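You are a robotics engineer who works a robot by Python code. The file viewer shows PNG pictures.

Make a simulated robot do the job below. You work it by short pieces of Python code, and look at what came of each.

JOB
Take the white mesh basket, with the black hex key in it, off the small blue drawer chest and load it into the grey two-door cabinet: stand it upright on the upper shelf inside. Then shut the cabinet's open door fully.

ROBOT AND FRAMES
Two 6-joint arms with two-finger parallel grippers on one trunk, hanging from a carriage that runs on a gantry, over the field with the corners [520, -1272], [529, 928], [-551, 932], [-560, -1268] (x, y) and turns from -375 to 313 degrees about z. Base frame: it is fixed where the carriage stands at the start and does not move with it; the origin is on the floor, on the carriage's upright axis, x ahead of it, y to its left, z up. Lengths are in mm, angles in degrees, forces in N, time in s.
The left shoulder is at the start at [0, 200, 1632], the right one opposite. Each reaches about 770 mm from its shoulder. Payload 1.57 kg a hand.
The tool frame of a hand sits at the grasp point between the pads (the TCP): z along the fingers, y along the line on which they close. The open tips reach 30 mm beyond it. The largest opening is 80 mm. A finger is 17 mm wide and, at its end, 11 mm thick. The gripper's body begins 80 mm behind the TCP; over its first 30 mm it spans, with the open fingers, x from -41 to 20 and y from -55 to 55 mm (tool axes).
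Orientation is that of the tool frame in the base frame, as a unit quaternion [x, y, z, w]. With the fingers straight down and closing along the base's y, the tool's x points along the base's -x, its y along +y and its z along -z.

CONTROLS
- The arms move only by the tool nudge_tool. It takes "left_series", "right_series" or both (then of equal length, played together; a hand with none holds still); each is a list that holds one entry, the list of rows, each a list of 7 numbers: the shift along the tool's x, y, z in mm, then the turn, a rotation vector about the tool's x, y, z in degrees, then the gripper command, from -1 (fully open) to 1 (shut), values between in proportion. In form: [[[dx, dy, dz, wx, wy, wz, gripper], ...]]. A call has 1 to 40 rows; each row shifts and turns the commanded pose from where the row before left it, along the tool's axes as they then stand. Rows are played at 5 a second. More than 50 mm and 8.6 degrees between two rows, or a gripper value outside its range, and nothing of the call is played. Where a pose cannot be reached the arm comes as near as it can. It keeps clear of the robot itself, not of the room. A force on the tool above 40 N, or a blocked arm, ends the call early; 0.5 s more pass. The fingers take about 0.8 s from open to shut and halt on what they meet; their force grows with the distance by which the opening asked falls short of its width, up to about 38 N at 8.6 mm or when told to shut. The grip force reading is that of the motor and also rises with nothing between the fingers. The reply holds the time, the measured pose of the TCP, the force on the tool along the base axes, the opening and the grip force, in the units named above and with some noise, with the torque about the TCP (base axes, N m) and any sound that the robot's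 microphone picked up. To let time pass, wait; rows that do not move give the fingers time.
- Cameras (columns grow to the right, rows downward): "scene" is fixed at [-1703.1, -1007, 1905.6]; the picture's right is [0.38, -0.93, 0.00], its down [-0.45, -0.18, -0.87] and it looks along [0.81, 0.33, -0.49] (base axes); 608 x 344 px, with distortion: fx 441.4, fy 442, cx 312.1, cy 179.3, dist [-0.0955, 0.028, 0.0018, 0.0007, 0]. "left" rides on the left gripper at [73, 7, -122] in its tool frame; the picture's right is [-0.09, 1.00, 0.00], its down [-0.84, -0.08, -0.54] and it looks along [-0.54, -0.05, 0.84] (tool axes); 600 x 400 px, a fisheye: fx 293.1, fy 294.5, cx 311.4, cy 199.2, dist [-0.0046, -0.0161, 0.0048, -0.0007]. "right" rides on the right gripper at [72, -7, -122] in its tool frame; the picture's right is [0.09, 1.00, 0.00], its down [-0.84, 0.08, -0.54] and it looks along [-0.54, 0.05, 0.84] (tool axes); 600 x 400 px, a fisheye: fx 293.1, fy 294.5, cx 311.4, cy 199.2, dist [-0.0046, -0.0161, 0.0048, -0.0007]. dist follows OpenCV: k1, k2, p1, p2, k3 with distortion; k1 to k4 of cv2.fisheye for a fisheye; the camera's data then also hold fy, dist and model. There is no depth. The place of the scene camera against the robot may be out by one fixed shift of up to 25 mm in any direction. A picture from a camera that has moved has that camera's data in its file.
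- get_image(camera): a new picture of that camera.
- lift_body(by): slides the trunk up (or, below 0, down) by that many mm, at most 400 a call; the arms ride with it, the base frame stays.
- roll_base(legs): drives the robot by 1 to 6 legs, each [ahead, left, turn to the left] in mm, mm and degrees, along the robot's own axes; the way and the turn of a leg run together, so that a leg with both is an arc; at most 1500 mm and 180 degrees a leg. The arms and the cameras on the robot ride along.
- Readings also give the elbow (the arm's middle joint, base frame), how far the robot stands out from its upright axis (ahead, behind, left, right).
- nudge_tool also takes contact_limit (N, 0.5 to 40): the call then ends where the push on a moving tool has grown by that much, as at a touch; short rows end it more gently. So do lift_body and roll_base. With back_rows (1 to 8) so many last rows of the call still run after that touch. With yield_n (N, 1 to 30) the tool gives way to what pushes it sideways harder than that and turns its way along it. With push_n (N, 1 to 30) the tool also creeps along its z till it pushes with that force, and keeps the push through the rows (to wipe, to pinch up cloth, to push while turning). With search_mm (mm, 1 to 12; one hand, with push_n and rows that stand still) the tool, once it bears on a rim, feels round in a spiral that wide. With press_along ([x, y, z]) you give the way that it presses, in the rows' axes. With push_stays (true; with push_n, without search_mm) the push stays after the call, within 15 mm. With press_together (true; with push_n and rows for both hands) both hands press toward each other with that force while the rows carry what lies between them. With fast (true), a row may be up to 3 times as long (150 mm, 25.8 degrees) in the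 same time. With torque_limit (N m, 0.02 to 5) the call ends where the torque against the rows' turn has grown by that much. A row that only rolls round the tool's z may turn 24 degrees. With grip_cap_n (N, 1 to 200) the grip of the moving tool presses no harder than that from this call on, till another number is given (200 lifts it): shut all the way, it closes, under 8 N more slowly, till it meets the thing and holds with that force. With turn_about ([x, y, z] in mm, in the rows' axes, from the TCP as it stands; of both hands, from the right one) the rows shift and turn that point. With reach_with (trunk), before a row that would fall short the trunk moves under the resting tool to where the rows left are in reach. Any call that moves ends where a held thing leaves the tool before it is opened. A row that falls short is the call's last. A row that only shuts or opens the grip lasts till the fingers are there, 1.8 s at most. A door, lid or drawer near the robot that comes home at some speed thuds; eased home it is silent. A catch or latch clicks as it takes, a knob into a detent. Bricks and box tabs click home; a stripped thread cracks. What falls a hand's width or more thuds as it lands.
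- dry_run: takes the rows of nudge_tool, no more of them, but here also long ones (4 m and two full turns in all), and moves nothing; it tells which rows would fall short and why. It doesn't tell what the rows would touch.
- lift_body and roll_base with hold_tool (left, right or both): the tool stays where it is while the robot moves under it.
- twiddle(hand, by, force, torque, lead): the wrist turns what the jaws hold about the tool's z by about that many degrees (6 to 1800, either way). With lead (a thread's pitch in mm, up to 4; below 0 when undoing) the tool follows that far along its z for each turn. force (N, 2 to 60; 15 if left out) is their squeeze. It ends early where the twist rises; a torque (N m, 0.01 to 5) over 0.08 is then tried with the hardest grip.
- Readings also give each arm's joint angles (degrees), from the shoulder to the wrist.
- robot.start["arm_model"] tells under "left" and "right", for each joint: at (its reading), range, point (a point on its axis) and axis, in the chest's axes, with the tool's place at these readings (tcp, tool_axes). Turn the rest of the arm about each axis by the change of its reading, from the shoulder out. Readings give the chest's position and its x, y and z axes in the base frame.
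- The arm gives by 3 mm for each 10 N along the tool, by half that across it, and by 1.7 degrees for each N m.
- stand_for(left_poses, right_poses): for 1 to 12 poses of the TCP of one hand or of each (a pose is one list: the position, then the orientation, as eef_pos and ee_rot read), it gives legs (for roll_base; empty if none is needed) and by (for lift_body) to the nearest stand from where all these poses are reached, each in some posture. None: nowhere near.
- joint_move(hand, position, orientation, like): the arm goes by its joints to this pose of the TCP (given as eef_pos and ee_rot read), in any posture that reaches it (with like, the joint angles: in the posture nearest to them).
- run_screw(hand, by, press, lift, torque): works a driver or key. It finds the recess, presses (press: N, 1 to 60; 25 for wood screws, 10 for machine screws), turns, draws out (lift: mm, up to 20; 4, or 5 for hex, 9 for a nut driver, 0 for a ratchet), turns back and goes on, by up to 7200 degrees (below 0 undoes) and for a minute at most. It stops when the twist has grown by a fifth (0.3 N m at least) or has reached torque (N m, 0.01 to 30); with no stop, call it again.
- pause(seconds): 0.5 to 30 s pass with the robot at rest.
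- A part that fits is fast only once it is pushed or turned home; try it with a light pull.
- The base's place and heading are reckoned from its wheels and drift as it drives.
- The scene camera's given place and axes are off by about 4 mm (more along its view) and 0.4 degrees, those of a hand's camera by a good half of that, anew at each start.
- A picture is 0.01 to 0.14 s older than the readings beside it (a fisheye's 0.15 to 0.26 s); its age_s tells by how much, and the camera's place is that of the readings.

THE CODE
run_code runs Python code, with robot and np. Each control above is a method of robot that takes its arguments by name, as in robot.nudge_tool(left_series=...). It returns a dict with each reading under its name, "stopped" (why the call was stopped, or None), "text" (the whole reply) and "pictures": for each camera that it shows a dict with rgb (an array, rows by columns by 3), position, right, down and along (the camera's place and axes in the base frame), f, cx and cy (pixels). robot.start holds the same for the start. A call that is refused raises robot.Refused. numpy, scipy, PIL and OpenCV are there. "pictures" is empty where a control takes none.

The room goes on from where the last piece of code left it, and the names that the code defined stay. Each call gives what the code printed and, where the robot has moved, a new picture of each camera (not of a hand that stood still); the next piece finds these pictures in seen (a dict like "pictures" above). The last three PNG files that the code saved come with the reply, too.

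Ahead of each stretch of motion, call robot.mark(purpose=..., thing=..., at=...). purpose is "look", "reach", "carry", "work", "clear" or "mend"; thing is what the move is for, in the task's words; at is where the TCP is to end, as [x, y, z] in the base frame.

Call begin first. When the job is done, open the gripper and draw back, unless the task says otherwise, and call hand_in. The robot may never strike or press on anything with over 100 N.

Request:
begin()

```text
The code runs in /workdir/runs/start0.
clock: 0.0
left_eef_pos: [228.7, 201.2, 940.1]
left_ee_rot: [0.0, 1.0, 0.0, 0.0]
left_wrist_force: [-0.5, 0.3, -0.1]
left_torque: [0.01, 0.0, -0.01]
left_finger_gap: 79.9
left_grip_force: 0.0
left_joint angles: [0.0, 5.2, 0.0, 47.9, 0.0, -53.1, 0.0]
left_elbow: [58.6, 201.5, 1330.2]
right_eef_pos: [154.7, -227.8, 939.1]
right_ee_rot: [0.0, 1.0, 0.0, 0.001]
right_wrist_force: [-0.4, 0.1, 0.2]
right_torque: [0.01, 0.03, 0.04]
right_finger_gap: 79.9
right_grip_force: 0.1
right_joint angles: [10.3, -9.5, 0.0, 64.6, -0.1, -55.0, -10.3]
right_elbow: [-17.2, -197.1, 1328.5]
trunk travel left (down, up): [-631.0, 5.0]
robot x, y, heading: [-0.5, 1.6, -0.0]
stands out: [270.0, 94.0, 263.0, 283.0]
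chest position: [0.9, -0.7, 1631.2]
chest axes: [[1.0, 0.0, 0.0], [0.0, 1.0, 0.0], [0.0, 0.0, 1.0]]
at 0 s; pictures: scene, right, left
```

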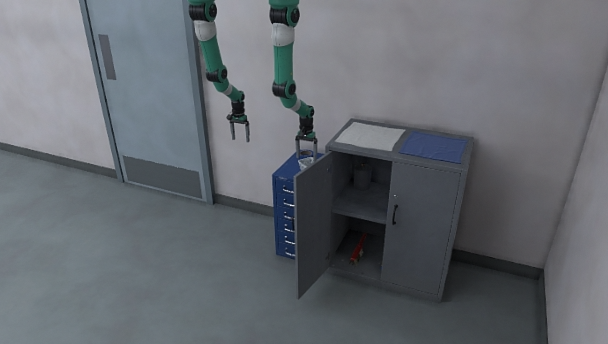

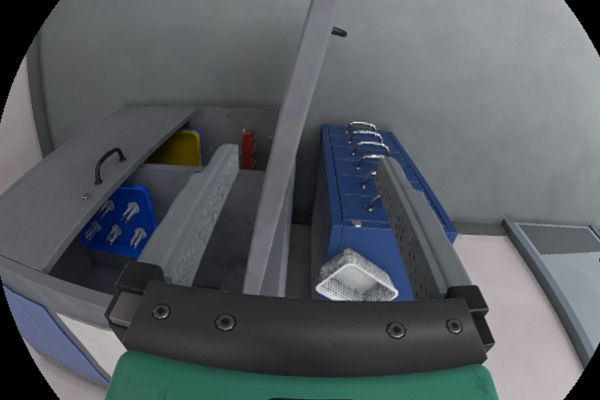

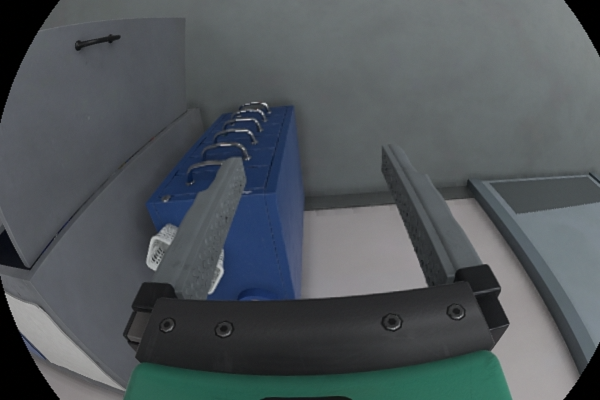

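```python
import cv2, json
from PIL import Image
S=robot.start
print({k:v for k,v in S.items() if k not in ('pictures','text')})
for n,p in S['pictures'].items():
    print(n,{k:v for k,v in p.items() if k!='rgb'})
def crop(p,box,s,name):
    im=Image.fromarray(np.asarray(p['rgb']).astype(np.uint8)).crop(box)
    im=im.resize((im.width*s,im.height*s),Image.BICUBIC); im.save(name)
crop(S['pictures']['scene'],(250,90,490,320),5,'a.png')
crop(S['pictures']['right'],(0,0,600,400),2,'b.png')
crop(S['pictures']['left'],(0,0,600,400),2,'c.png')
```

```text
{'stopped': None, 'clock': 0.0, 'left_eef_pos': [228.7, 201.2, 940.1], 'left_ee_rot': [0.0, 1.0, 0.0, 0.0], 'left_wrist_force': [-0.5, 0.3, -0.1], 'left_torque': [0.01, 0.0, -0.01], 'left_finger_gap': 79.9, 'left_grip_force': 0.0, 'left_joint angles': [0.0, 5.2, 0.0, 47.9, 0.0, -53.1, 0.0], 'left_elbow': [58.6, 201.5, 1330.2], 'right_eef_pos': [154.7, -227.8, 939.1], 'right_ee_rot': [0.0, 1.0, 0.0, 0.001], 'right_wrist_force': [-0.4, 0.1, 0.2], 'right_torque': [0.01, 0.03, 0.04], 'right_finger_gap': 79.9, 'right_grip_force': 0.1, 'right_joint angles': [10.3, -9.5, 0.0, 64.6, -0.1, -55.0, -10.3], 'right_elbow': [-17.2, -197.1, 1328.5], 'trunk travel left (down, up)': [-631.0, 5.0], 'robot x, y, heading': [-0.5, 1.6, -0.0], 'stands out': [270.0, 94.0, 263.0, 283.0], 'chest position': [0.9, -0.7, 1631.2], 'chest axes': [[1.0, 0.0, 0.0], [0.0, 1.0, 0.0], [0.0, 0.0, 1.0]], 'arm_model': {'left': {'at': [0.01, 5.24, 0.0, 47.9, -0.01, -53.13, 0.01], 'range': [[-107.0, 107.0], [-66.0, 124.0], [0.0, 0.0], [2.0, 147.0], [-164.0, 164.0], [-55.0, 115.0], [-172.0, 172.0]], 'point': [[0.0, 199.6, 95.2], [0.0, 199.6, 0.0], [8.3, 199.6, -90.5], [60.9, 199.6, -298.6], [101.1, 199.6, -370.4], [229.0, 199.6, -466.3], [229.0, 199.6, -536.3]], 'axis':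 [[0.0, 0.0, 1.0], [0.0003, -1.0, 0.0], [0.0, 0.0, 0.0], [0.0003, -1.0, 0.0], [-0.8002, -0.0002, 0.5998], [0.0001, -1.0, -0.0002], [-0.0003, -0.0002, 1.0]], 'slides': [False, False, False, False, False, False, False], 'tcp': [229.1, 199.7, -691.3], 'tool_axes': [[-1.0, -0.0003, -0.0003], [-0.0003, 1.0, 0.0002], [0.0003, 0.0002, -1.0]]}, 'right': {'at': [10.33, -9.5, 0.0, 64.56, -0.05, -55.0, -10.31], 'range': [[-107.0, 107.0], [-66.0, 124.0], [0.0, 0.0], [2.0, 147.0], [-164.0, 164.0], [-55.0, 115.0], [-172.0, 172.0]], 'point': [[0.0, -199.6, 95.2], [0.0, -199.6, 0.0], [-14.8, -196.9, -89.6], [-16.8, -196.5, -304.2], [25.1, -204.1, -374.7], [154.0, -227.6, -466.3], [154.1, -227.7, -536.3]], 'axis': [[0.0, 0.0, -1.0], [-0.1793, -0.9838, 0.0], [0.0, 0.0, 0.0], [-0.1793, -0.9838, 0.0], [0.8065, -0.147, -0.5727], [-0.1788, -0.9839, 0.0007], [0.0009, -0.0009, -1.0]], 'slides': [False, False, False, False, False, False, False], 'tcp': [154.2, -227.8, -691.3], 'tool_axes': [[-1.0, -0.0002, -0.0009], [-0.0002, 1.0, -0.0009], [0.0009, -0.0009, -1.0]]}}}
scene {'position': array([-1703.1, -1007. ,  1905.6]), 'right': array([ 0.3782, -0.9257,  0.    ]), 'down': array([-0.4493, -0.1836, -0.8743]), 'along': array([ 0.8094,  0.3307, -0.4853]), 'f': 441.4, 'cx': 312.1, 'cy': 179.3, 'fy': 442.0, 'dist': array([-0.0955,  0.028 ,  0.0018,  0.0007,  0.    ]), 'model': 'radial', 'age_s': 0.097}
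right {'position': array([  81.4, -233.6, 1061. ]), 'right': array([-9.240e-02,  9.957e-01, -9.000e-04]), 'down': array([0.8363, 0.0781, 0.5427]), 'along': array([ 0.5404,  0.0494, -0.8399]), 'f': 293.1, 'cx': 311.4, 'cy': 199.2, 'fy': 294.5, 'dist': array([-0.0046, -0.0161,  0.0048, -0.0007]), 'model': 'fisheye', 'age_s': 0.223}
left {'position': array([ 156.4,  205.5, 1062.7]), 'right': array([ 9.210e-02,  9.958e-01, -1.000e-04]), 'down': array([ 0.8371, -0.0774,  0.5415]), 'along': array([ 0.5393, -0.0499, -0.8406]), 'f': 293.1, 'cx': 311.4, 'cy': 199.2, 'fy': 294.5, 'dist': array([-0.0046, -0.0161,  0.0048, -0.0007]), 'model': 'fisheye', 'age_s': 0.237}
at 0 s; pictures: a.png, b.png, c.png
```

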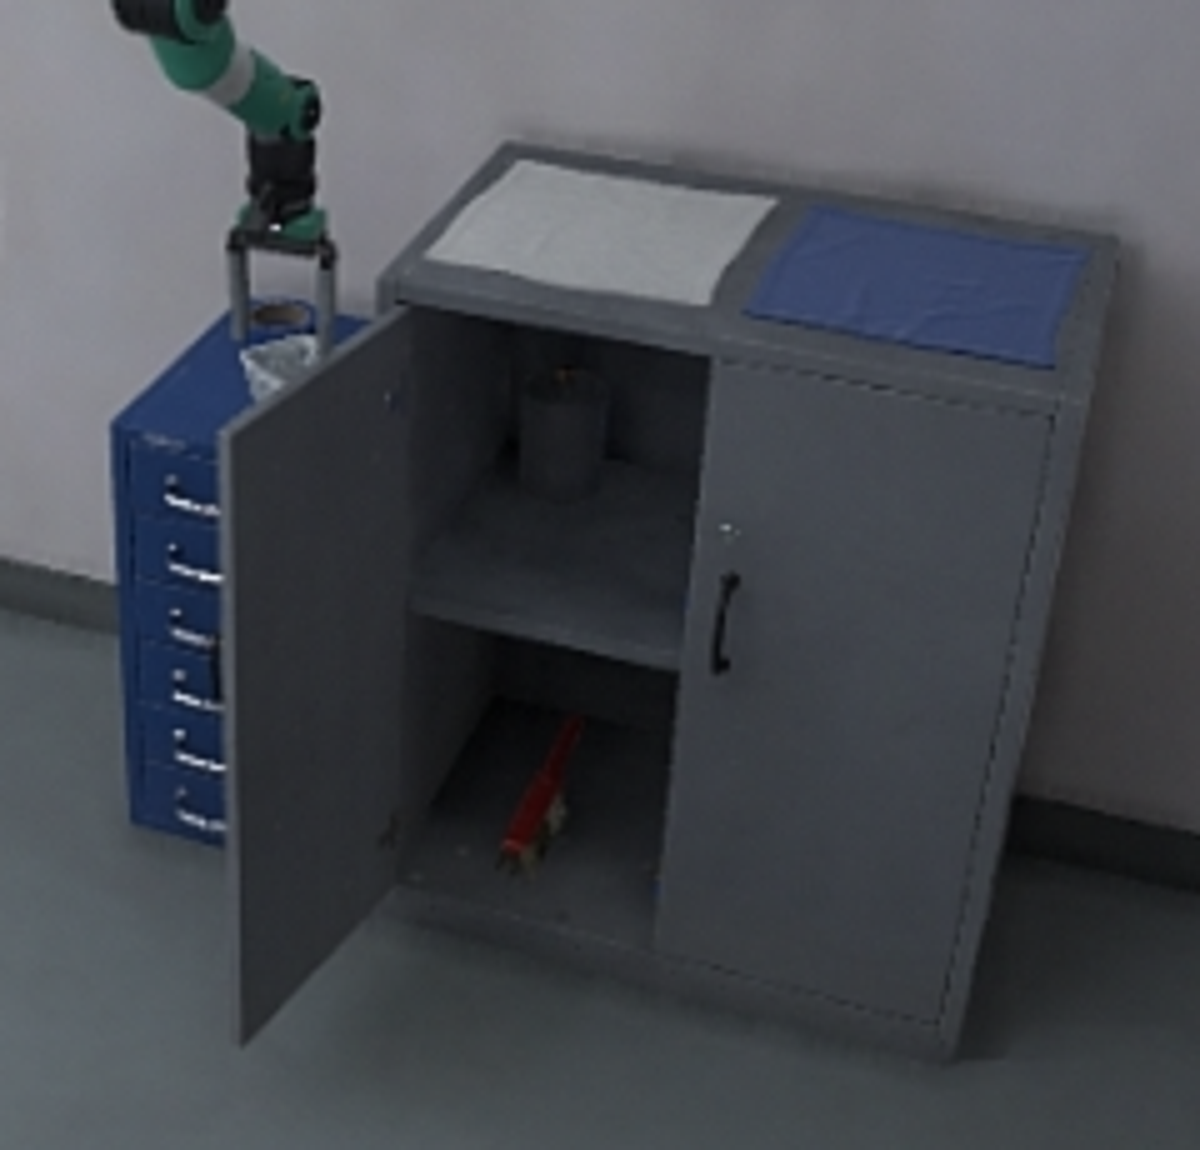

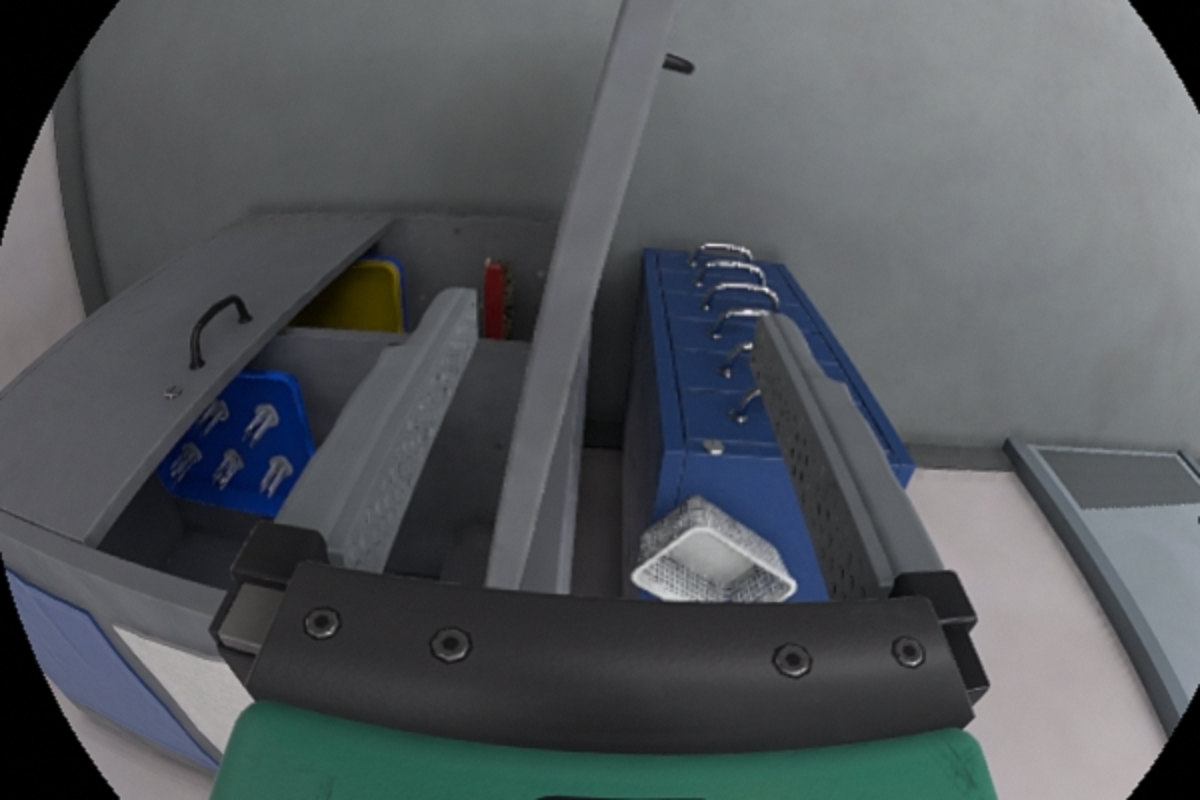

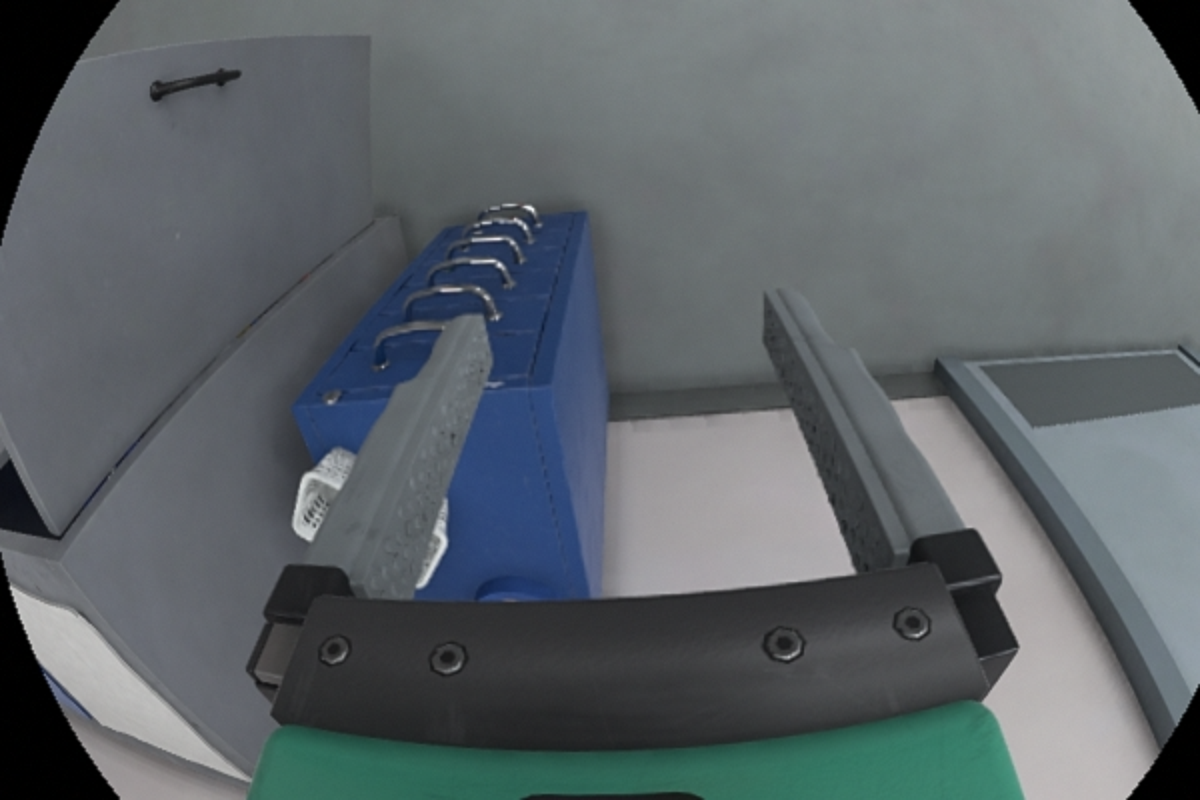

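```python
from scipy.spatial.transform import Rotation as Rot
np.set_printoptions(precision=1,suppress=True,linewidth=150)
def KD(p):
    return np.array([[p['f'],0,p['cx']],[0,p.get('fy',p['f']),p['cy']],[0,0,1.]]),np.array(p['dist'],float)
def RC(p): return np.array([p['right'],p['down'],p['along']],float).T
def ray(p,u,v):
    K,D=KD(p); pt=np.array([[[u,v]]],float)
    if p['model']=='fisheye':
        x=(u-p['cx'])/p['f'];y=(v-p['cy'])/p['fy'];td=np.hypot(x,y);t=td
        for i in range(30):
            t=td/(1+D[0]*t**2+D[1]*t**4+D[2]*t**6+D[3]*t**8)
        d=np.array([x/max(td,1e-9)*np.sin(t),y/max(td,1e-9)*np.sin(t),np.cos(t)])
    else:
        n=cv2.undistortPoints(pt,K,D)[0,0]; d=np.array([n[0],n[1],1.])
    d=RC(p)@d
    return np.array(p['position'],float),d/np.linalg.norm(d)
def proj(p,P):
    P=np.atleast_2d(np.array(P,float));K,D=KD(p)
    c=(P-np.array(p['position']))@RC(p)
    if p['model']=='fisheye':
        r=np.hypot(c[:,0],c[:,1]);t=np.arctan2(r,c[:,2]);td=t*(1+D[0]*t**2+D[1]*t**4+D[2]*t**6+D[3]*t**8)
        return np.c_[p['cx']+p['f']*td*c[:,0]/np.maximum(r,1e-9),p['cy']+p['fy']*td*c[:,1]/np.maximum(r,1e-9)]
    return cv2.projectPoints(c,np.zeros(3),np.zeros(3),K,D)[0][:,0]
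def hit(p,u,v,ax,val):
    o,d=ray(p,u,v);return o+d*(val-o[ax])/d[ax]
def tri(*obs):
    A=np.zeros((3,3));b=np.zeros(3);R=[ray(*o) for o in obs]
    for o,d in R:
        M=np.eye(3)-np.outer(d,d);A+=M;b+=M@o
    X=np.linalg.solve(A,b)
    return X,np.array([np.linalg.norm(np.cross(X-o,d)) for o,d in R])
sc,r0,l0=[S['pictures'][k] for k in('scene','right','left')]
def s5(x,y): return (sc,250+(x+.5)/5-.5,90+(y+.5)/5-.5)
def r2(x,y): return (r0,(x+.5)/2-.5,(y+.5)/2-.5)
def l2(x,y): return (l0,(x+.5)/2-.5,(y+.5)/2-.5)
print('chest top front left',tri(s5(112,425),r2(914,466),l2(551,385)))
print('chest top front right',tri(r2(664,450),l2(293,405)))
print('chest lock',tri(r2(713,446),l2(331,398)))
print('chest bottom front left',tri(s5(132,822),r2(783,264),l2(586,211)))
print('chest bottom front right',tri(r2(643,249),l2(445,228)))
print('door bottom free',tri(s5(243,1045),l2(370,37)))
print('cab front right floor',hit(*s5(950,1065),2,0),hit(*r2(247,214),2,0))
print('cab front left floor',hit(*l2(397,217),2,0))
print('right door top-left',tri(s5(712,355),r2(88,543)))
print('right door bot-left',tri(s5(657,950),r2(392,220)))
print('lock',tri(s5(728,530),r2(172,393)))
print('handle top',tri(s5(733,580),r2(197,364)))
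print('handle bot',tri(s5(724,665),r2(245,318)))
print('cab top left front',tri(s5(379,281),l2(62,565)))
print('door top hinge',tri(s5(405,305),l2(58,537)))
print('brush',tri(s5(512,850),r2(494,265)))
print('white cloth FR',tri(s5(710,305),r2(114,627)))
print('tcp',proj(sc,[S['left_eef_pos'],S['right_eef_pos']]))
crop(r0,(300,230,420,320),9,'a.png')
crop(l0,(130,200,290,310),7,'b.png')
crop(sc,(280,135,340,185),18,'c.png')
```

```text
chest top front left (array([422.4, 119.1, 612.8]), array([9.1, 5.4, 4.2]))
chest top front right (array([ 422.1, -162.6,  613.7]), array([1.4, 1.4]))
chest lock (array([ 419.1, -114.5,  608.6]), array([0.4, 0.4]))
chest bottom front left (array([422.5, 116.6,  -5.5]), array([11.6,  6.1,  5.7]))
chest bottom front right (array([ 425.1, -164.4,   -4.4]), array([3.1, 3.1]))
door bottom free (array([  28.7, -215.6,   56.4]), array([3.9, 3.9]))
cab front right floor [ 360.9 -986.5   -0. ] [  376.6 -1006.6     0. ]
cab front left floor [ 382.7 -255.5    0. ]
right door top-left (array([ 367.9, -613.8,  872.4]), array([1.1, 1.1]))
right door bot-left (array([ 372.8, -625.4,   58.4]), array([8.7, 8.7]))
lock (array([ 360.3, -652.8,  674.4]), array([4.2, 4.2]))
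handle top (array([ 364.1, -664.1,  611.3]), array([4.9, 4.9]))
handle bot (array([ 363.8, -665.7,  499.6]), array([5.9, 5.9]))
cab top left front (array([ 368.1, -240.9,  895.6]), array([4.6, 4.6]))
door top hinge (array([ 365.2, -272.5,  871.8]), array([3.1, 3.1]))
brush (array([ 434.5, -418.4,  105.6]), array([10.8, 10.8]))
white cloth FR (array([ 423.4, -596. ,  904.4]), array([2.6, 2.6]))
tcp [[242.  134.9]
 [308.4 153. ]]
at 0 s; pictures: a.png, b.png, c.png
```

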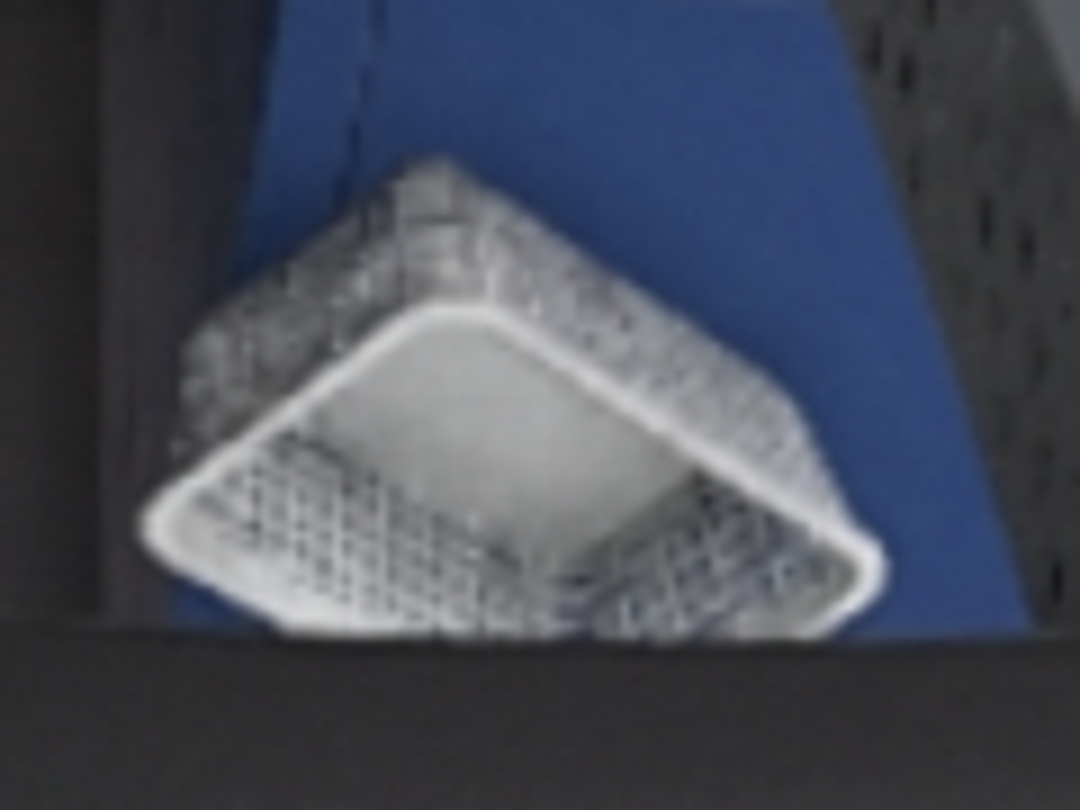

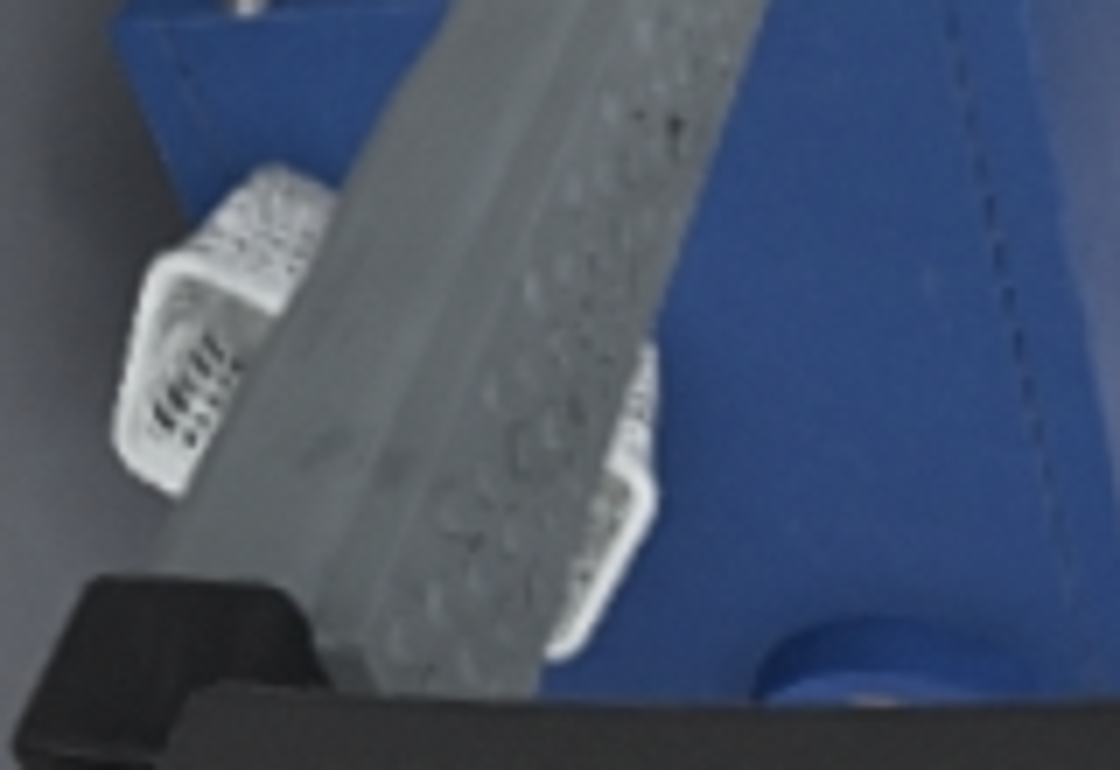

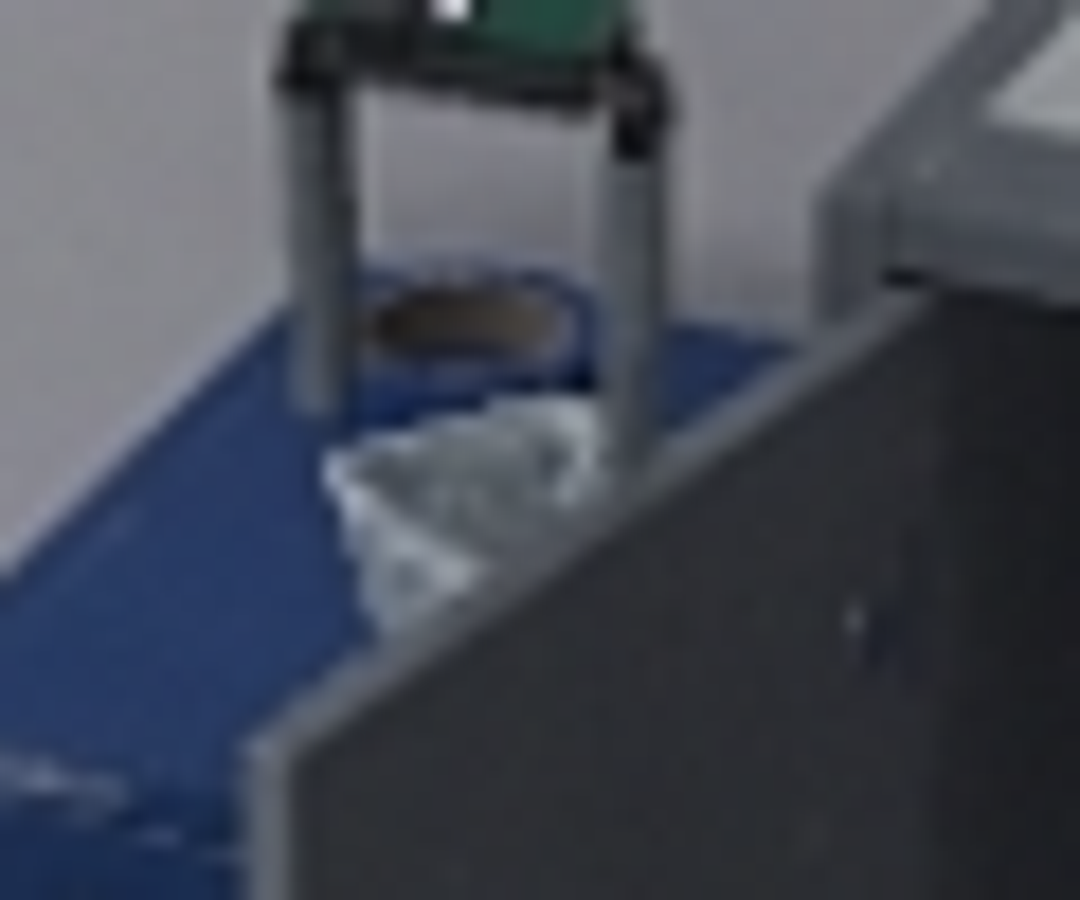

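```python
def cp(p,ox,oy,s): return lambda x,y:(p,ox+(x+.5)/s-.5,oy+(y+.5)/s-.5)
r9=cp(r0,300,230,9);l7=cp(l0,130,200,7);s18=cp(sc,280,135,18)
print('near',tri(r9(450,310),l7(168,262)))
print('-y',tri(r9(155,528),l7(125,460)))
print('+y',tri(r9(872,565),l7(645,482)),tri(r9(872,565),l7(645,482),s18(335,465)))
print('far',tri(l7(560,650),s18(570,405)))
print('bottom near',tri(r9(435,160),l7(268,168)))
for z in (680,690,700):
    print(z,[hit(*o,2,z) for o in (r9(450,310),r9(155,528),r9(872,565),l7(560,650))])
print('bottom',[hit(*o,2,615) for o in (r9(435,160),r9(185,355),r9(790,395),r9(550,575))])
print('tape',hit(*l7(885,618),2,615),hit(*s18(465,322),2,660))
for x in (380,390,400,410):
  print('shelf edge',x,hit(*s5(412,597),0,x),hit(*s5(680,655),0,x),hit(*r2(500,344),0,x),hit(*r2(300,333),0,x))
print('door top free',hit(*s5(228,432),2,872), 'door top in right', [hit(*r2(*q),2,872) for q in((622,5),(680,5),(487,585),(520,588))])
def crop(p,box,s,name,g=1.0):
    a=np.asarray(p['rgb']).astype(float)/255
    im=Image.fromarray((255*np.clip(a*g,0,1)).astype(np.uint8)).crop(box)
    im=im.resize((im.width*s,im.height*s),Image.BICUBIC); im.save(name)
def avg(cam,n=6):
    ps=[robot.get_image(camera=cam)['pictures'][cam] for i in range(n)]
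    p=dict(ps[-1]);p['rgb']=np.mean([q['rgb'] for q in ps],0)
    for k in('position','right','down','along'): p[k]=np.mean([q[k] for q in ps],0)
    return p
scA=avg('scene');rA=avg('right',3)
crop(scA,(322,140,402,240),11,'a.png',2.3)
crop(rA,(30,100,310,310),4,'b.png',1.8)
```

```text
near (array([ 461. , -127.6,  679.5]), array([0.8, 0.8]))
-y (array([ 535.6, -181. ,  680.3]), array([0.1, 0.1]))
+y (array([548.3,  -8. , 675.7]), array([0.7, 0.7])) (array([541.9,  -4.2, 678.7]), array([6. , 3.2, 8. ]))
far (array([614.3, -55.6, 679.5]), array([3.5, 3.5]))
bottom near (array([ 471.8, -123.5,  621.9]), array([0.3, 0.3]))
680 [array([ 461.6, -127.7,  680. ]), array([ 535.7, -181. ,  680. ]), array([542. , -10.7, 680. ]), array([619. , -58.1, 680. ])]
690 [array([ 451.6, -130.5,  690. ]), array([ 523.8, -182.3,  690. ]), array([530. , -16.5, 690. ]), array([606.9, -51.2, 690. ])]
700 [array([ 441.6, -133.3,  700. ]), array([ 511.9, -183.7,  700. ]), array([517.9, -22.4, 700. ]), array([594.8, -44.3, 700. ])]
bottom [array([ 478.3, -121.7,  615. ]), array([ 546.9, -171.6,  615. ]), array([552.5, -16. , 615. ]), array([626.4, -63.7, 615. ])]
tape [680.5  24.5 615. ] [692.4  19.3 660. ]
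shelf edge 380 [ 380.  -283.3  482.3] [ 380.  -608.3  482.9] [ 380.  -340.   507.5] [ 380.  -584.2  510.7]
shelf edge 390 [ 390.  -279.9  475.5] [ 390.  -606.4  476.1] [ 390.  -343.5  489. ] [ 390.  -596.   492.2]
shelf edge 400 [ 400.  -276.4  468.6] [ 400.  -604.5  469.3] [ 400.  -347.1  470.5] [ 400.  -607.7  473.8]
shelf edge 410 [ 410.  -272.9  461.8] [ 410.  -602.6  462.5] [ 410.  -350.7  451.9] [ 410.  -619.4  455.4]
door top free [  20.3 -213.6  872. ] door top in right [array([  62.9, -235.9,  872. ]), array([  60.8, -218.5,  872. ]), array([ 323.1, -282.1,  872. ]), array([ 322.7, -264.7,  872. ])]
at 0 s; pictures: a.png, b.png
```

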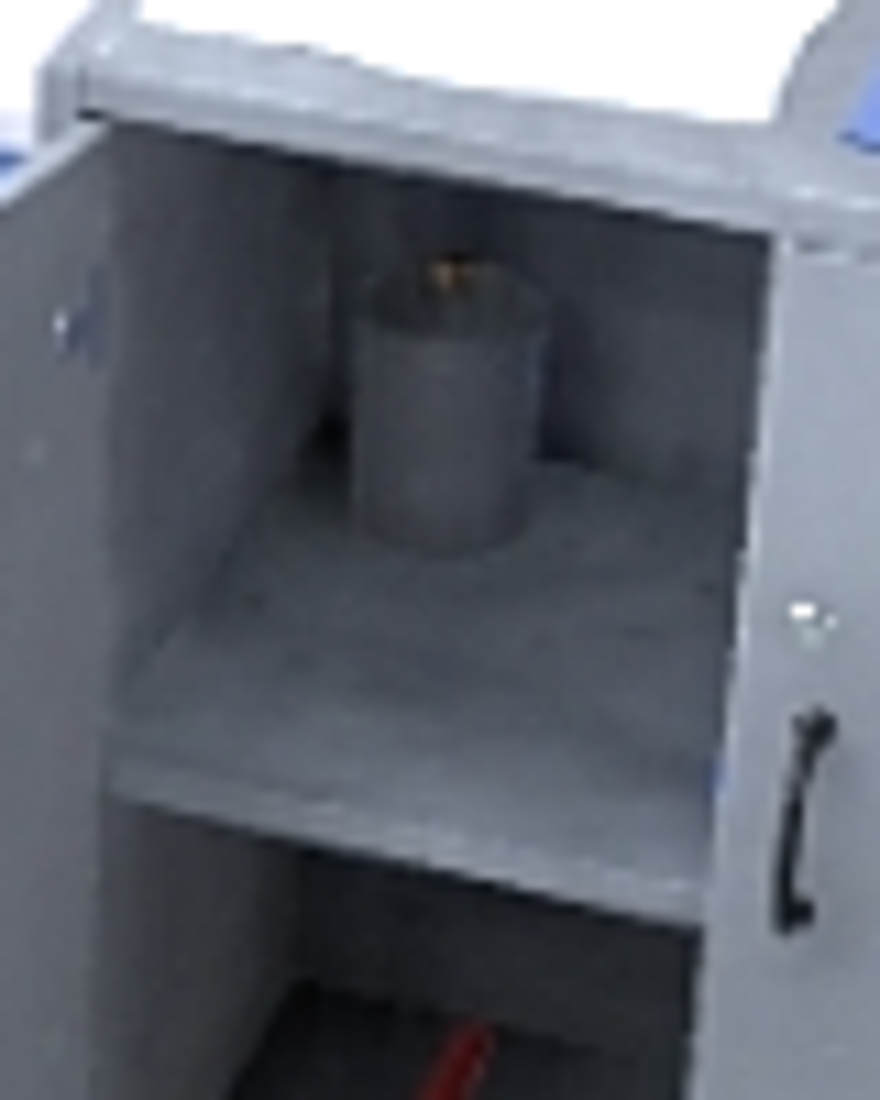

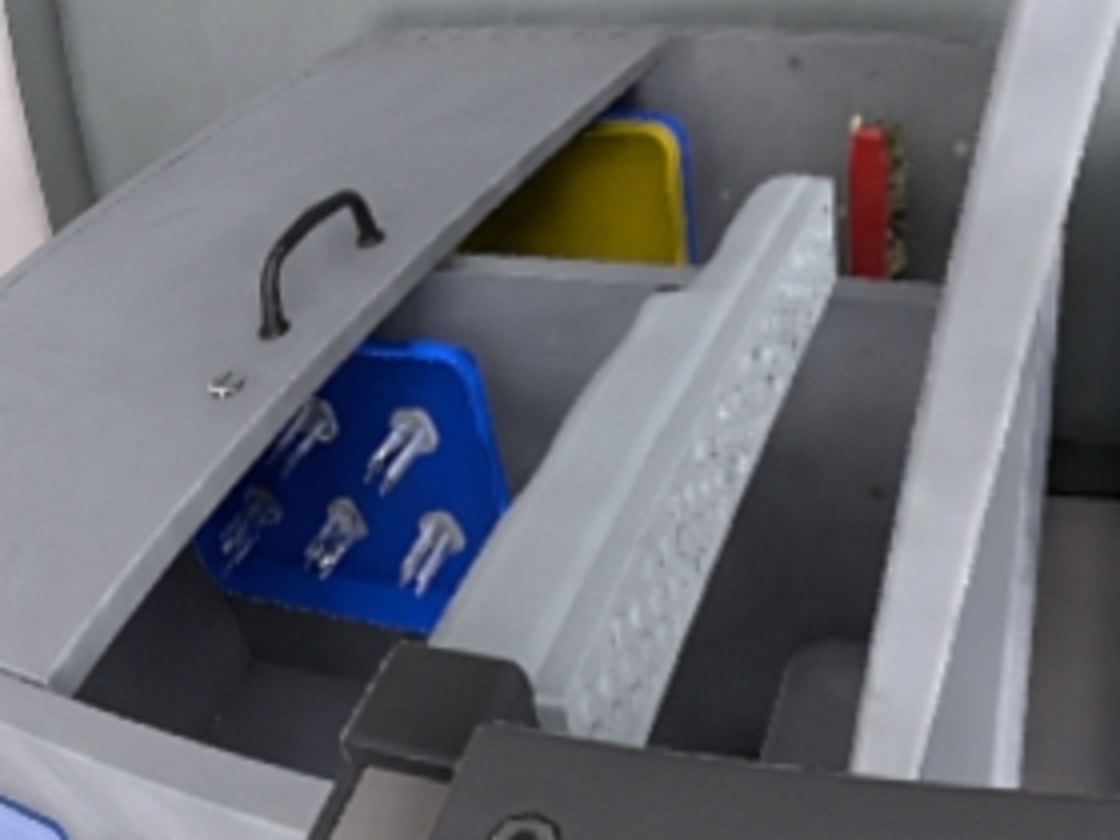

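```python
s11=cp(sc,322,140,11);r4=cp(r0,30,100,4)
for z in(470,480,490):
    print(z,'edge scene',hit(*s11(112,755),2,z),hit(*s11(700,888),2,z),'edge right',hit(*r4(440,270),2,z),hit(*r4(900,303),2,z))
z=480
print('can front',hit(*s11(440,555),2,z),hit(*r4(850,640),2,z),'can sides',hit(*s11(355,510),2,z),hit(*s11(530,510),2,z))
print('back of shelf',hit(*s11(560,462),2,z),hit(*s11(740,500),2,z))
print('tray',hit(*r4(465,350),2,z+20),hit(*r4(510,500),2,z+20),hit(*s11(708,770),2,z+20))
print('cab top',[hit(*s5(*q),2,900) for q in((379,281),(508,143),(1118,236),(1085,392))])
from scipy.optimize import least_squares
AM=S['arm_model']
def fk(h,q,chest=(0,0,0),yaw=0):
    m=AM[h];R=np.eye(3);t=np.zeros(3);pts=[]
    for i in range(7):
        p=np.array(m['point'][i]);a=np.array(m['axis'][i]);pts.append(R@p+t)
        if np.linalg.norm(a)>0:
            Ri=Rot.from_rotvec(a/np.linalg.norm(a)*np.radians(q[i]-m['at'][i])).as_matrix()
            t=t+R@(p-Ri@p);R=R@Ri
    Y=Rot.from_euler('z',yaw,degrees=True).as_matrix();c=np.array(chest,float)
    return Y@(R@np.array(m['tcp'])+t)+c,Y@R@np.array(m['tool_axes']).T,np.array(pts)@Y.T+c
IDX=[0,1,3,4,5,6]
def ik(h,P,Rm,chest,q0,yaw=0):
    rg=np.array(AM[h]['range'])[IDX]
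    def full(x): q=np.zeros(7);q[IDX]=x;return q
    def f(x):
        p,R,_=fk(h,full(x),chest,yaw);return np.r_[p-P,200*Rot.from_matrix(R@Rm.T).as_rotvec()]
    s=least_squares(f,np.clip(np.array(q0,float)[IDX],rg[:,0]+.01,rg[:,1]-.01),bounds=(rg[:,0],rg[:,1]))
    return full(s.x),np.linalg.norm(s.fun)
R0=Rot.from_quat([0,1,0,0]).as_matrix()
def ori(head,tilt,lean=0):
    # heading about z, lean about the level forward axis (+ = tips to the left), tilt forward
    return (Rot.from_euler('z',head,degrees=True)*Rot.from_euler('x',lean,degrees=True)*Rot.from_euler('y',-tilt,degrees=True)).as_matrix()@R0
Rg=ori(-35,35,7);print(Rg.T*100)
G=np.array([497,-156,668.])
for ch in([150,120,1280],[170,130,1290],[130,130,1270]):
    q=S['right_joint angles']
    for P,Rm in((G-110*Rg[:,2],Rg),(G+[-25,17,80],Rg),(G,Rg),(G+[-110,20,50],ori(0,35,7))):
        q,e=ik('right',P,Rm,ch,q);print(ch,P,q,round(e,1),fk('right',q,ch)[2][[3,5]].ravel())
for ch in([40,-300,1140],[20,-320,1120]):
    q=S['right_joint angles']
    for P in([280,-495,580],[380,-495,570],[480,-495,560],[480,-495,530]):
        q,e=ik('right',np.array(P),ori(0,35,7),ch,q);print(ch,P,q,round(e,1),fk('right',q,ch)[2][[3,5]].ravel())
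```

```text
470 edge scene [ 405.8 -272.5  470. ] [ 401.3 -601.6  470. ] edge right [ 406.1 -642.5  470. ] [ 408.8 -335.7  470. ]
480 edge scene [ 391.2 -277.6  480. ] [ 386.6 -604.5  480. ] edge right [ 400.6 -635.6  480. ] [ 403.3 -334.   480. ]
490 edge scene [ 376.5 -282.7  490. ] [ 372.  -607.3  490. ] edge right [ 395.1 -628.7  490. ] [ 397.7 -332.3  490. ]
can front [ 663.9 -380.8  480. ] [ 675.3 -376.   480. ] can sides [ 695.3 -319.3  480. ] [ 734.5 -415.   480. ]
back of shelf [ 797.3 -416.   480. ] [ 793.2 -527.4  480. ]
tray [ 445.2 -615.1  500. ] [ 562.1 -607.7  500. ] [ 467.6 -587.   500. ]
cab top [array([ 348.8, -246.8,  900. ]), array([ 797.7, -250.3,  900. ]), array([ 794.4, -991. ,  900. ]), array([ 373.3, -989.8,  900. ])]
[[-63.1  52.7 -56.9]
 [ 56.9  81.3  12.2]
 [ 52.7 -24.7 -81.3]]
[150, 120, 1280] [ 439.  -128.8  757.4] [ -1.6 -18.8   0.  105.9 -18.4 -55.   44.9] 3.6 [ 84.  -81.4 982.6 317.1 -74.9 937.2]
[150, 120, 1280] [ 472. -139.  748.] [  1.1 -11.9   0.   98.8 -16.8 -55.   41.9] 0.0 [120.4 -79.  976.8 353.4 -83.4 930.9]
[150, 120, 1280] [ 497. -156.  668.] [  5.2  -1.1   0.   67.2 -20.8 -34.   46. ] 0.0 [ 177.6  -82.1  976.6  378.4 -100.4  850.9]
[150, 120, 1280] [ 387. -136.  718.] [ 36.2 -22.9   0.   99.5  31.  -54.4 -47.3] 0.0 [  79.6  -28.1  988.1  258.  -158.5  901. ]
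[170, 130, 1290] [ 439.  -128.8  757.4] [  1.4 -21.6   0.  106.1 -17.2 -52.5  42.4] 0.0 [ 89.6 -67.6 996.1 320.4 -73.2 940.4]
[170, 130, 1290] [ 472. -139.  748.] [  4.3 -15.1   0.   99.  -15.4 -51.2  39. ] 0.0 [123.7 -66.1 988.9 353.4 -83.4 930.9]
[170, 130, 1290] [ 497. -156.  668.] [  8.4  -3.5   0.   67.  -19.2 -30.5  42.5] 0.0 [ 184.9  -71.8  985.7  378.4 -100.4  850.9]
[170, 130, 1290] [ 387. -136.  718.] [ 44.1 -24.1   0.   97.2  34.6 -55.  -57.3] 3.0 [ 103.1   -4.8  999.9  257.9 -154.6  899.7]
[130, 130, 1270] [ 439.  -128.8  757.4] [  1.9 -16.    0.  105.2 -15.8 -55.   40.1] 7.6 [ 78.8 -67.9 969.7 313.4 -75.7 933.2]
[130, 130, 1270] [ 472. -139.  748.] [  3.8  -8.9   0.   97.7 -14.8 -55.   38.1] 3.8 [116.2 -68.6 965.6 350.1 -84.3 927.2]
[130, 130, 1270] [ 497. -156.  668.] [  7.1   2.    0.   66.4 -18.1 -35.5  41.8] 0.0 [ 173.6  -75.   968.5  378.4 -100.4  850.9]
[130, 130, 1270] [ 387. -136.  718.] [ 33.9 -20.1   0.   99.7  29.  -55.  -43.1] 3.6 [  69.5  -29.   974.2  256.5 -154.5  898.7]
[40, -300, 1140] [280, -495, 580] [  9.2 -26.8   0.  102.2  16.4 -42.5 -15.8] 0.0 [ -65.4 -482.5  854.6  151.  -517.5  762.9]
[40, -300, 1140] [380, -495, 570] [  4.9  -8.4   0.   86.1  12.4 -43.7  -9. ] 0.0 [  29.  -498.6  835.5  250.9 -517.5  752.9]
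[40, -300, 1140] [480, -495, 560] [  3.3  13.    0.   57.6  12.9 -36.5  -9.1] 0.0 [ 140.5 -505.4  852.4  350.9 -517.5  742.9]
[40, -300, 1140] [480, -495, 530] [  3.3  18.5   0.   40.3  18.3 -25.  -15.3] 0.0 [ 167.4 -506.9  863.3  351.  -517.5  712.9]
[20, -320, 1120] [280, -495, 580] [ -0.9 -24.8   0.  106.2   7.2 -46.4  -0.2] 0.0 [ -76.6 -521.1  831.   150.9 -517.5  762.9]
[20, -320, 1120] [380, -495, 570] [ -0.5  -6.    0.   88.8   7.3 -47.9  -0.5] 0.0 [  21.8 -519.5  815.3  250.9 -517.5  752.9]
[20, -320, 1120] [480, -495, 560] [ -0.4  15.5   0.   59.3   8.6 -39.9  -2.3] 0.0 [ 132.8 -518.9  837.   350.9 -517.5  742.9]
[20, -320, 1120] [480, -495, 530] [ -0.4  19.9   0.   43.9  11.4 -29.1  -5.7] 0.0 [ 154.7 -518.7  846.7  350.9 -517.5  712.9]
at 0 s; pictures: none, as the robot has not moved
```

```python
from scipy.spatial.transform import Slerp
cur=dict(S)
def upd(r,show=('right',)):
    cur.update({k:v for k,v in r.items() if k!='pictures'})
    print('stopped:',r['stopped'],'| clock',r.get('clock'),'| base',cur['robot x, y, heading'],'chest',cur['chest position'])
    for h in show:
        print(' ',h,*[f"{k}={cur.get(h+'_'+k)}" for k in('eef_pos','ee_rot','wrist_force','torque','finger_gap','grip_force','joint angles','elbow')])
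    ex={k:v for k,v in r.items() if k not in S}
    if ex: print('  extra',ex)
    return r
def pose(h): return np.array(cur[h+'_eef_pos'],float),Rot.from_quat(cur[h+'_ee_rot']).as_matrix()
def rows_from(h,poses,start=None):
    P,R=start or pose(h);out=[]
    for P2,R2,g in poses:
        out.append([*map(float,R.T@(np.array(P2)-P)),*map(float,Rot.from_matrix(R.T@R2).as_rotvec(degrees=True)),float(g)]);P,R=np.array(P2,float),R2
    return out
def ease(n):
    t=np.arange(1,n+1)/n;return 0.35*t+0.65*(3*t*t-2*t**3)
def curve(pts,Ra,Rb,g,n):
    # Bezier through the control points, eased in time
    from math import comb
    pts=np.array(pts,float);k=len(pts)-1;sl=Slerp([0,1],Rot.from_matrix([Ra,Rb]))
    return [(sum(comb(k,i)*t**i*(1-t)**(k-i)*pts[i] for i in range(k+1)),sl(min(t,1)).as_matrix(),g) for t in ease(n)]
def gap(mm): return 1-mm/40
PRE=np.array([487,-150,742.])
robot.mark(purpose='reach',thing='white mesh basket',at=[497,-156,668])
upd(robot.roll_base(legs=[[165,120,0]]))
P,R=pose('right')
rows=rows_from('right',curve([P,PRE+[0,0,325]],R,Rg,gap(50),10))
print(robot.dry_run(right_series=[rows])['text'])
r1=upd(robot.nudge_tool(right_series=[rows]))
if not r1['stopped']:
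    upd(robot.lift_body(by=float(PRE[2]-cur['right_eef_pos'][2])),('right','left'))
```

```text
stopped: None | clock 1.8 | base [164.7, 118.1, -0.2] chest [163.4, 120.2, 1632.3]
  right eef_pos=[317.4, -107.8, 939.5] ee_rot=[0.0, 1.0, 0.0, 0.0] wrist_force=[-0.1, 0.2, 0.0] torque=[0.03, -0.02, -0.03] finger_gap=79.9 grip_force=0.0 joint angles=[10.3, -9.5, 0.0, 64.5, -0.1, -55.0, -10.3] elbow=[143.7, -75.2, 1325.2]
every row is in reach
stopped: None | clock 4.4 | base [165.1, 118.5, -0.2] chest [163.8, 120.6, 1632.3]
  right eef_pos=[487.3, -149.2, 1068.2] ee_rot=[0.303, 0.902, -0.034, 0.305] wrist_force=[-0.5, 0.2, 0.7] torque=[0.02, 0.01, 0.01] finger_gap=50.1 grip_force=0.0 joint angles=[4.0, -10.0, 0.0, 89.3, -16.7, -46.6, 41.1] elbow=[144.1, -78.3, 1328.7]
  extra {"right joints allow a turn about the tool's z of": [130.0, -210.0]}
stopped: None | clock 8.9 | base [165.1, 118.5, -0.2] chest [162.4, 120.7, 1305.6]
  right eef_pos=[487.2, -147.8, 742.6] ee_rot=[0.303, 0.902, -0.034, 0.305] wrist_force=[0.2, -0.1, 1.0] torque=[-0.03, -0.01, -0.01] finger_gap=50.1 grip_force=0.0 joint angles=[4.1, -10.0, 0.0, 89.3, -16.6, -46.5, 40.9] elbow=[142.3, -77.3, 1003.2]
  left eef_pos=[390.8, 319.1, 615.1] ee_rot=[0.0, 1.0, 0.0, 0.0] wrist_force=[0.5, -0.1, 0.0] torque=[0.01, 0.0, 0.0] finger_gap=79.9 grip_force=0.1 joint angles=[0.0, 5.1, 0.0, 48.2, 0.0, -53.3, 0.0] elbow=[221.4, 319.6, 1006.1]
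at 9 s; pictures: scene, right, left
```

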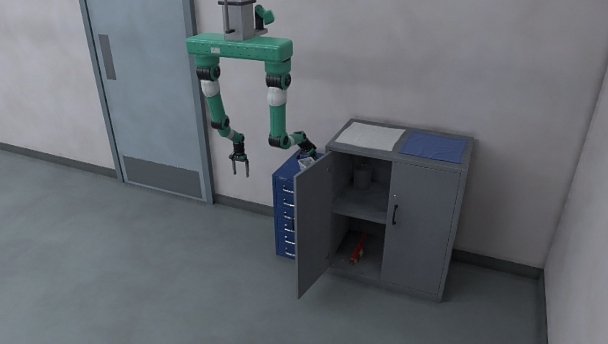

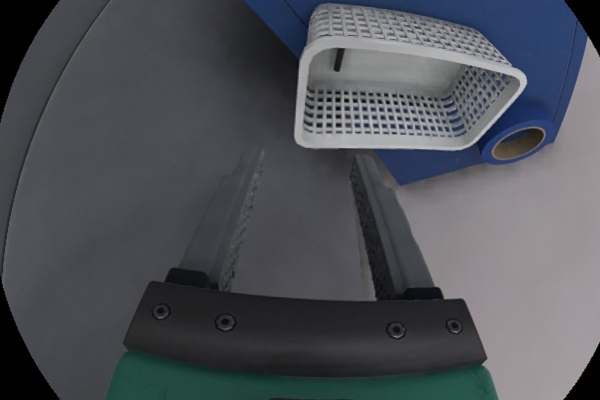

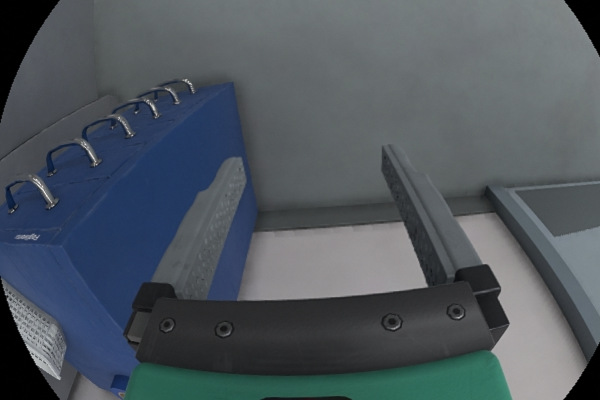

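```python
rB=avg('right',4);lB=avg('left',3)
crop(rB,(280,0,540,165),5,'a.png')
crop(lB,(0,230,130,400),6,'b.png')
print({k:v for k,v in rB.items() if k!='rgb'})
```

```text
{'position': array([373.7, -85.5, 798.1]), 'right': array([0.5, 0.9, 0.1]), 'down': array([ 0.3, -0.2,  0.9]), 'along': array([ 0.8, -0.5, -0.4]), 'f': 293.1, 'cx': 311.4, 'cy': 199.2, 'fy': 294.5, 'dist': array([-0., -0.,  0., -0.]), 'model': 'fisheye', 'age_s': 0.195}
at 9 s; pictures: a.png, b.png
```

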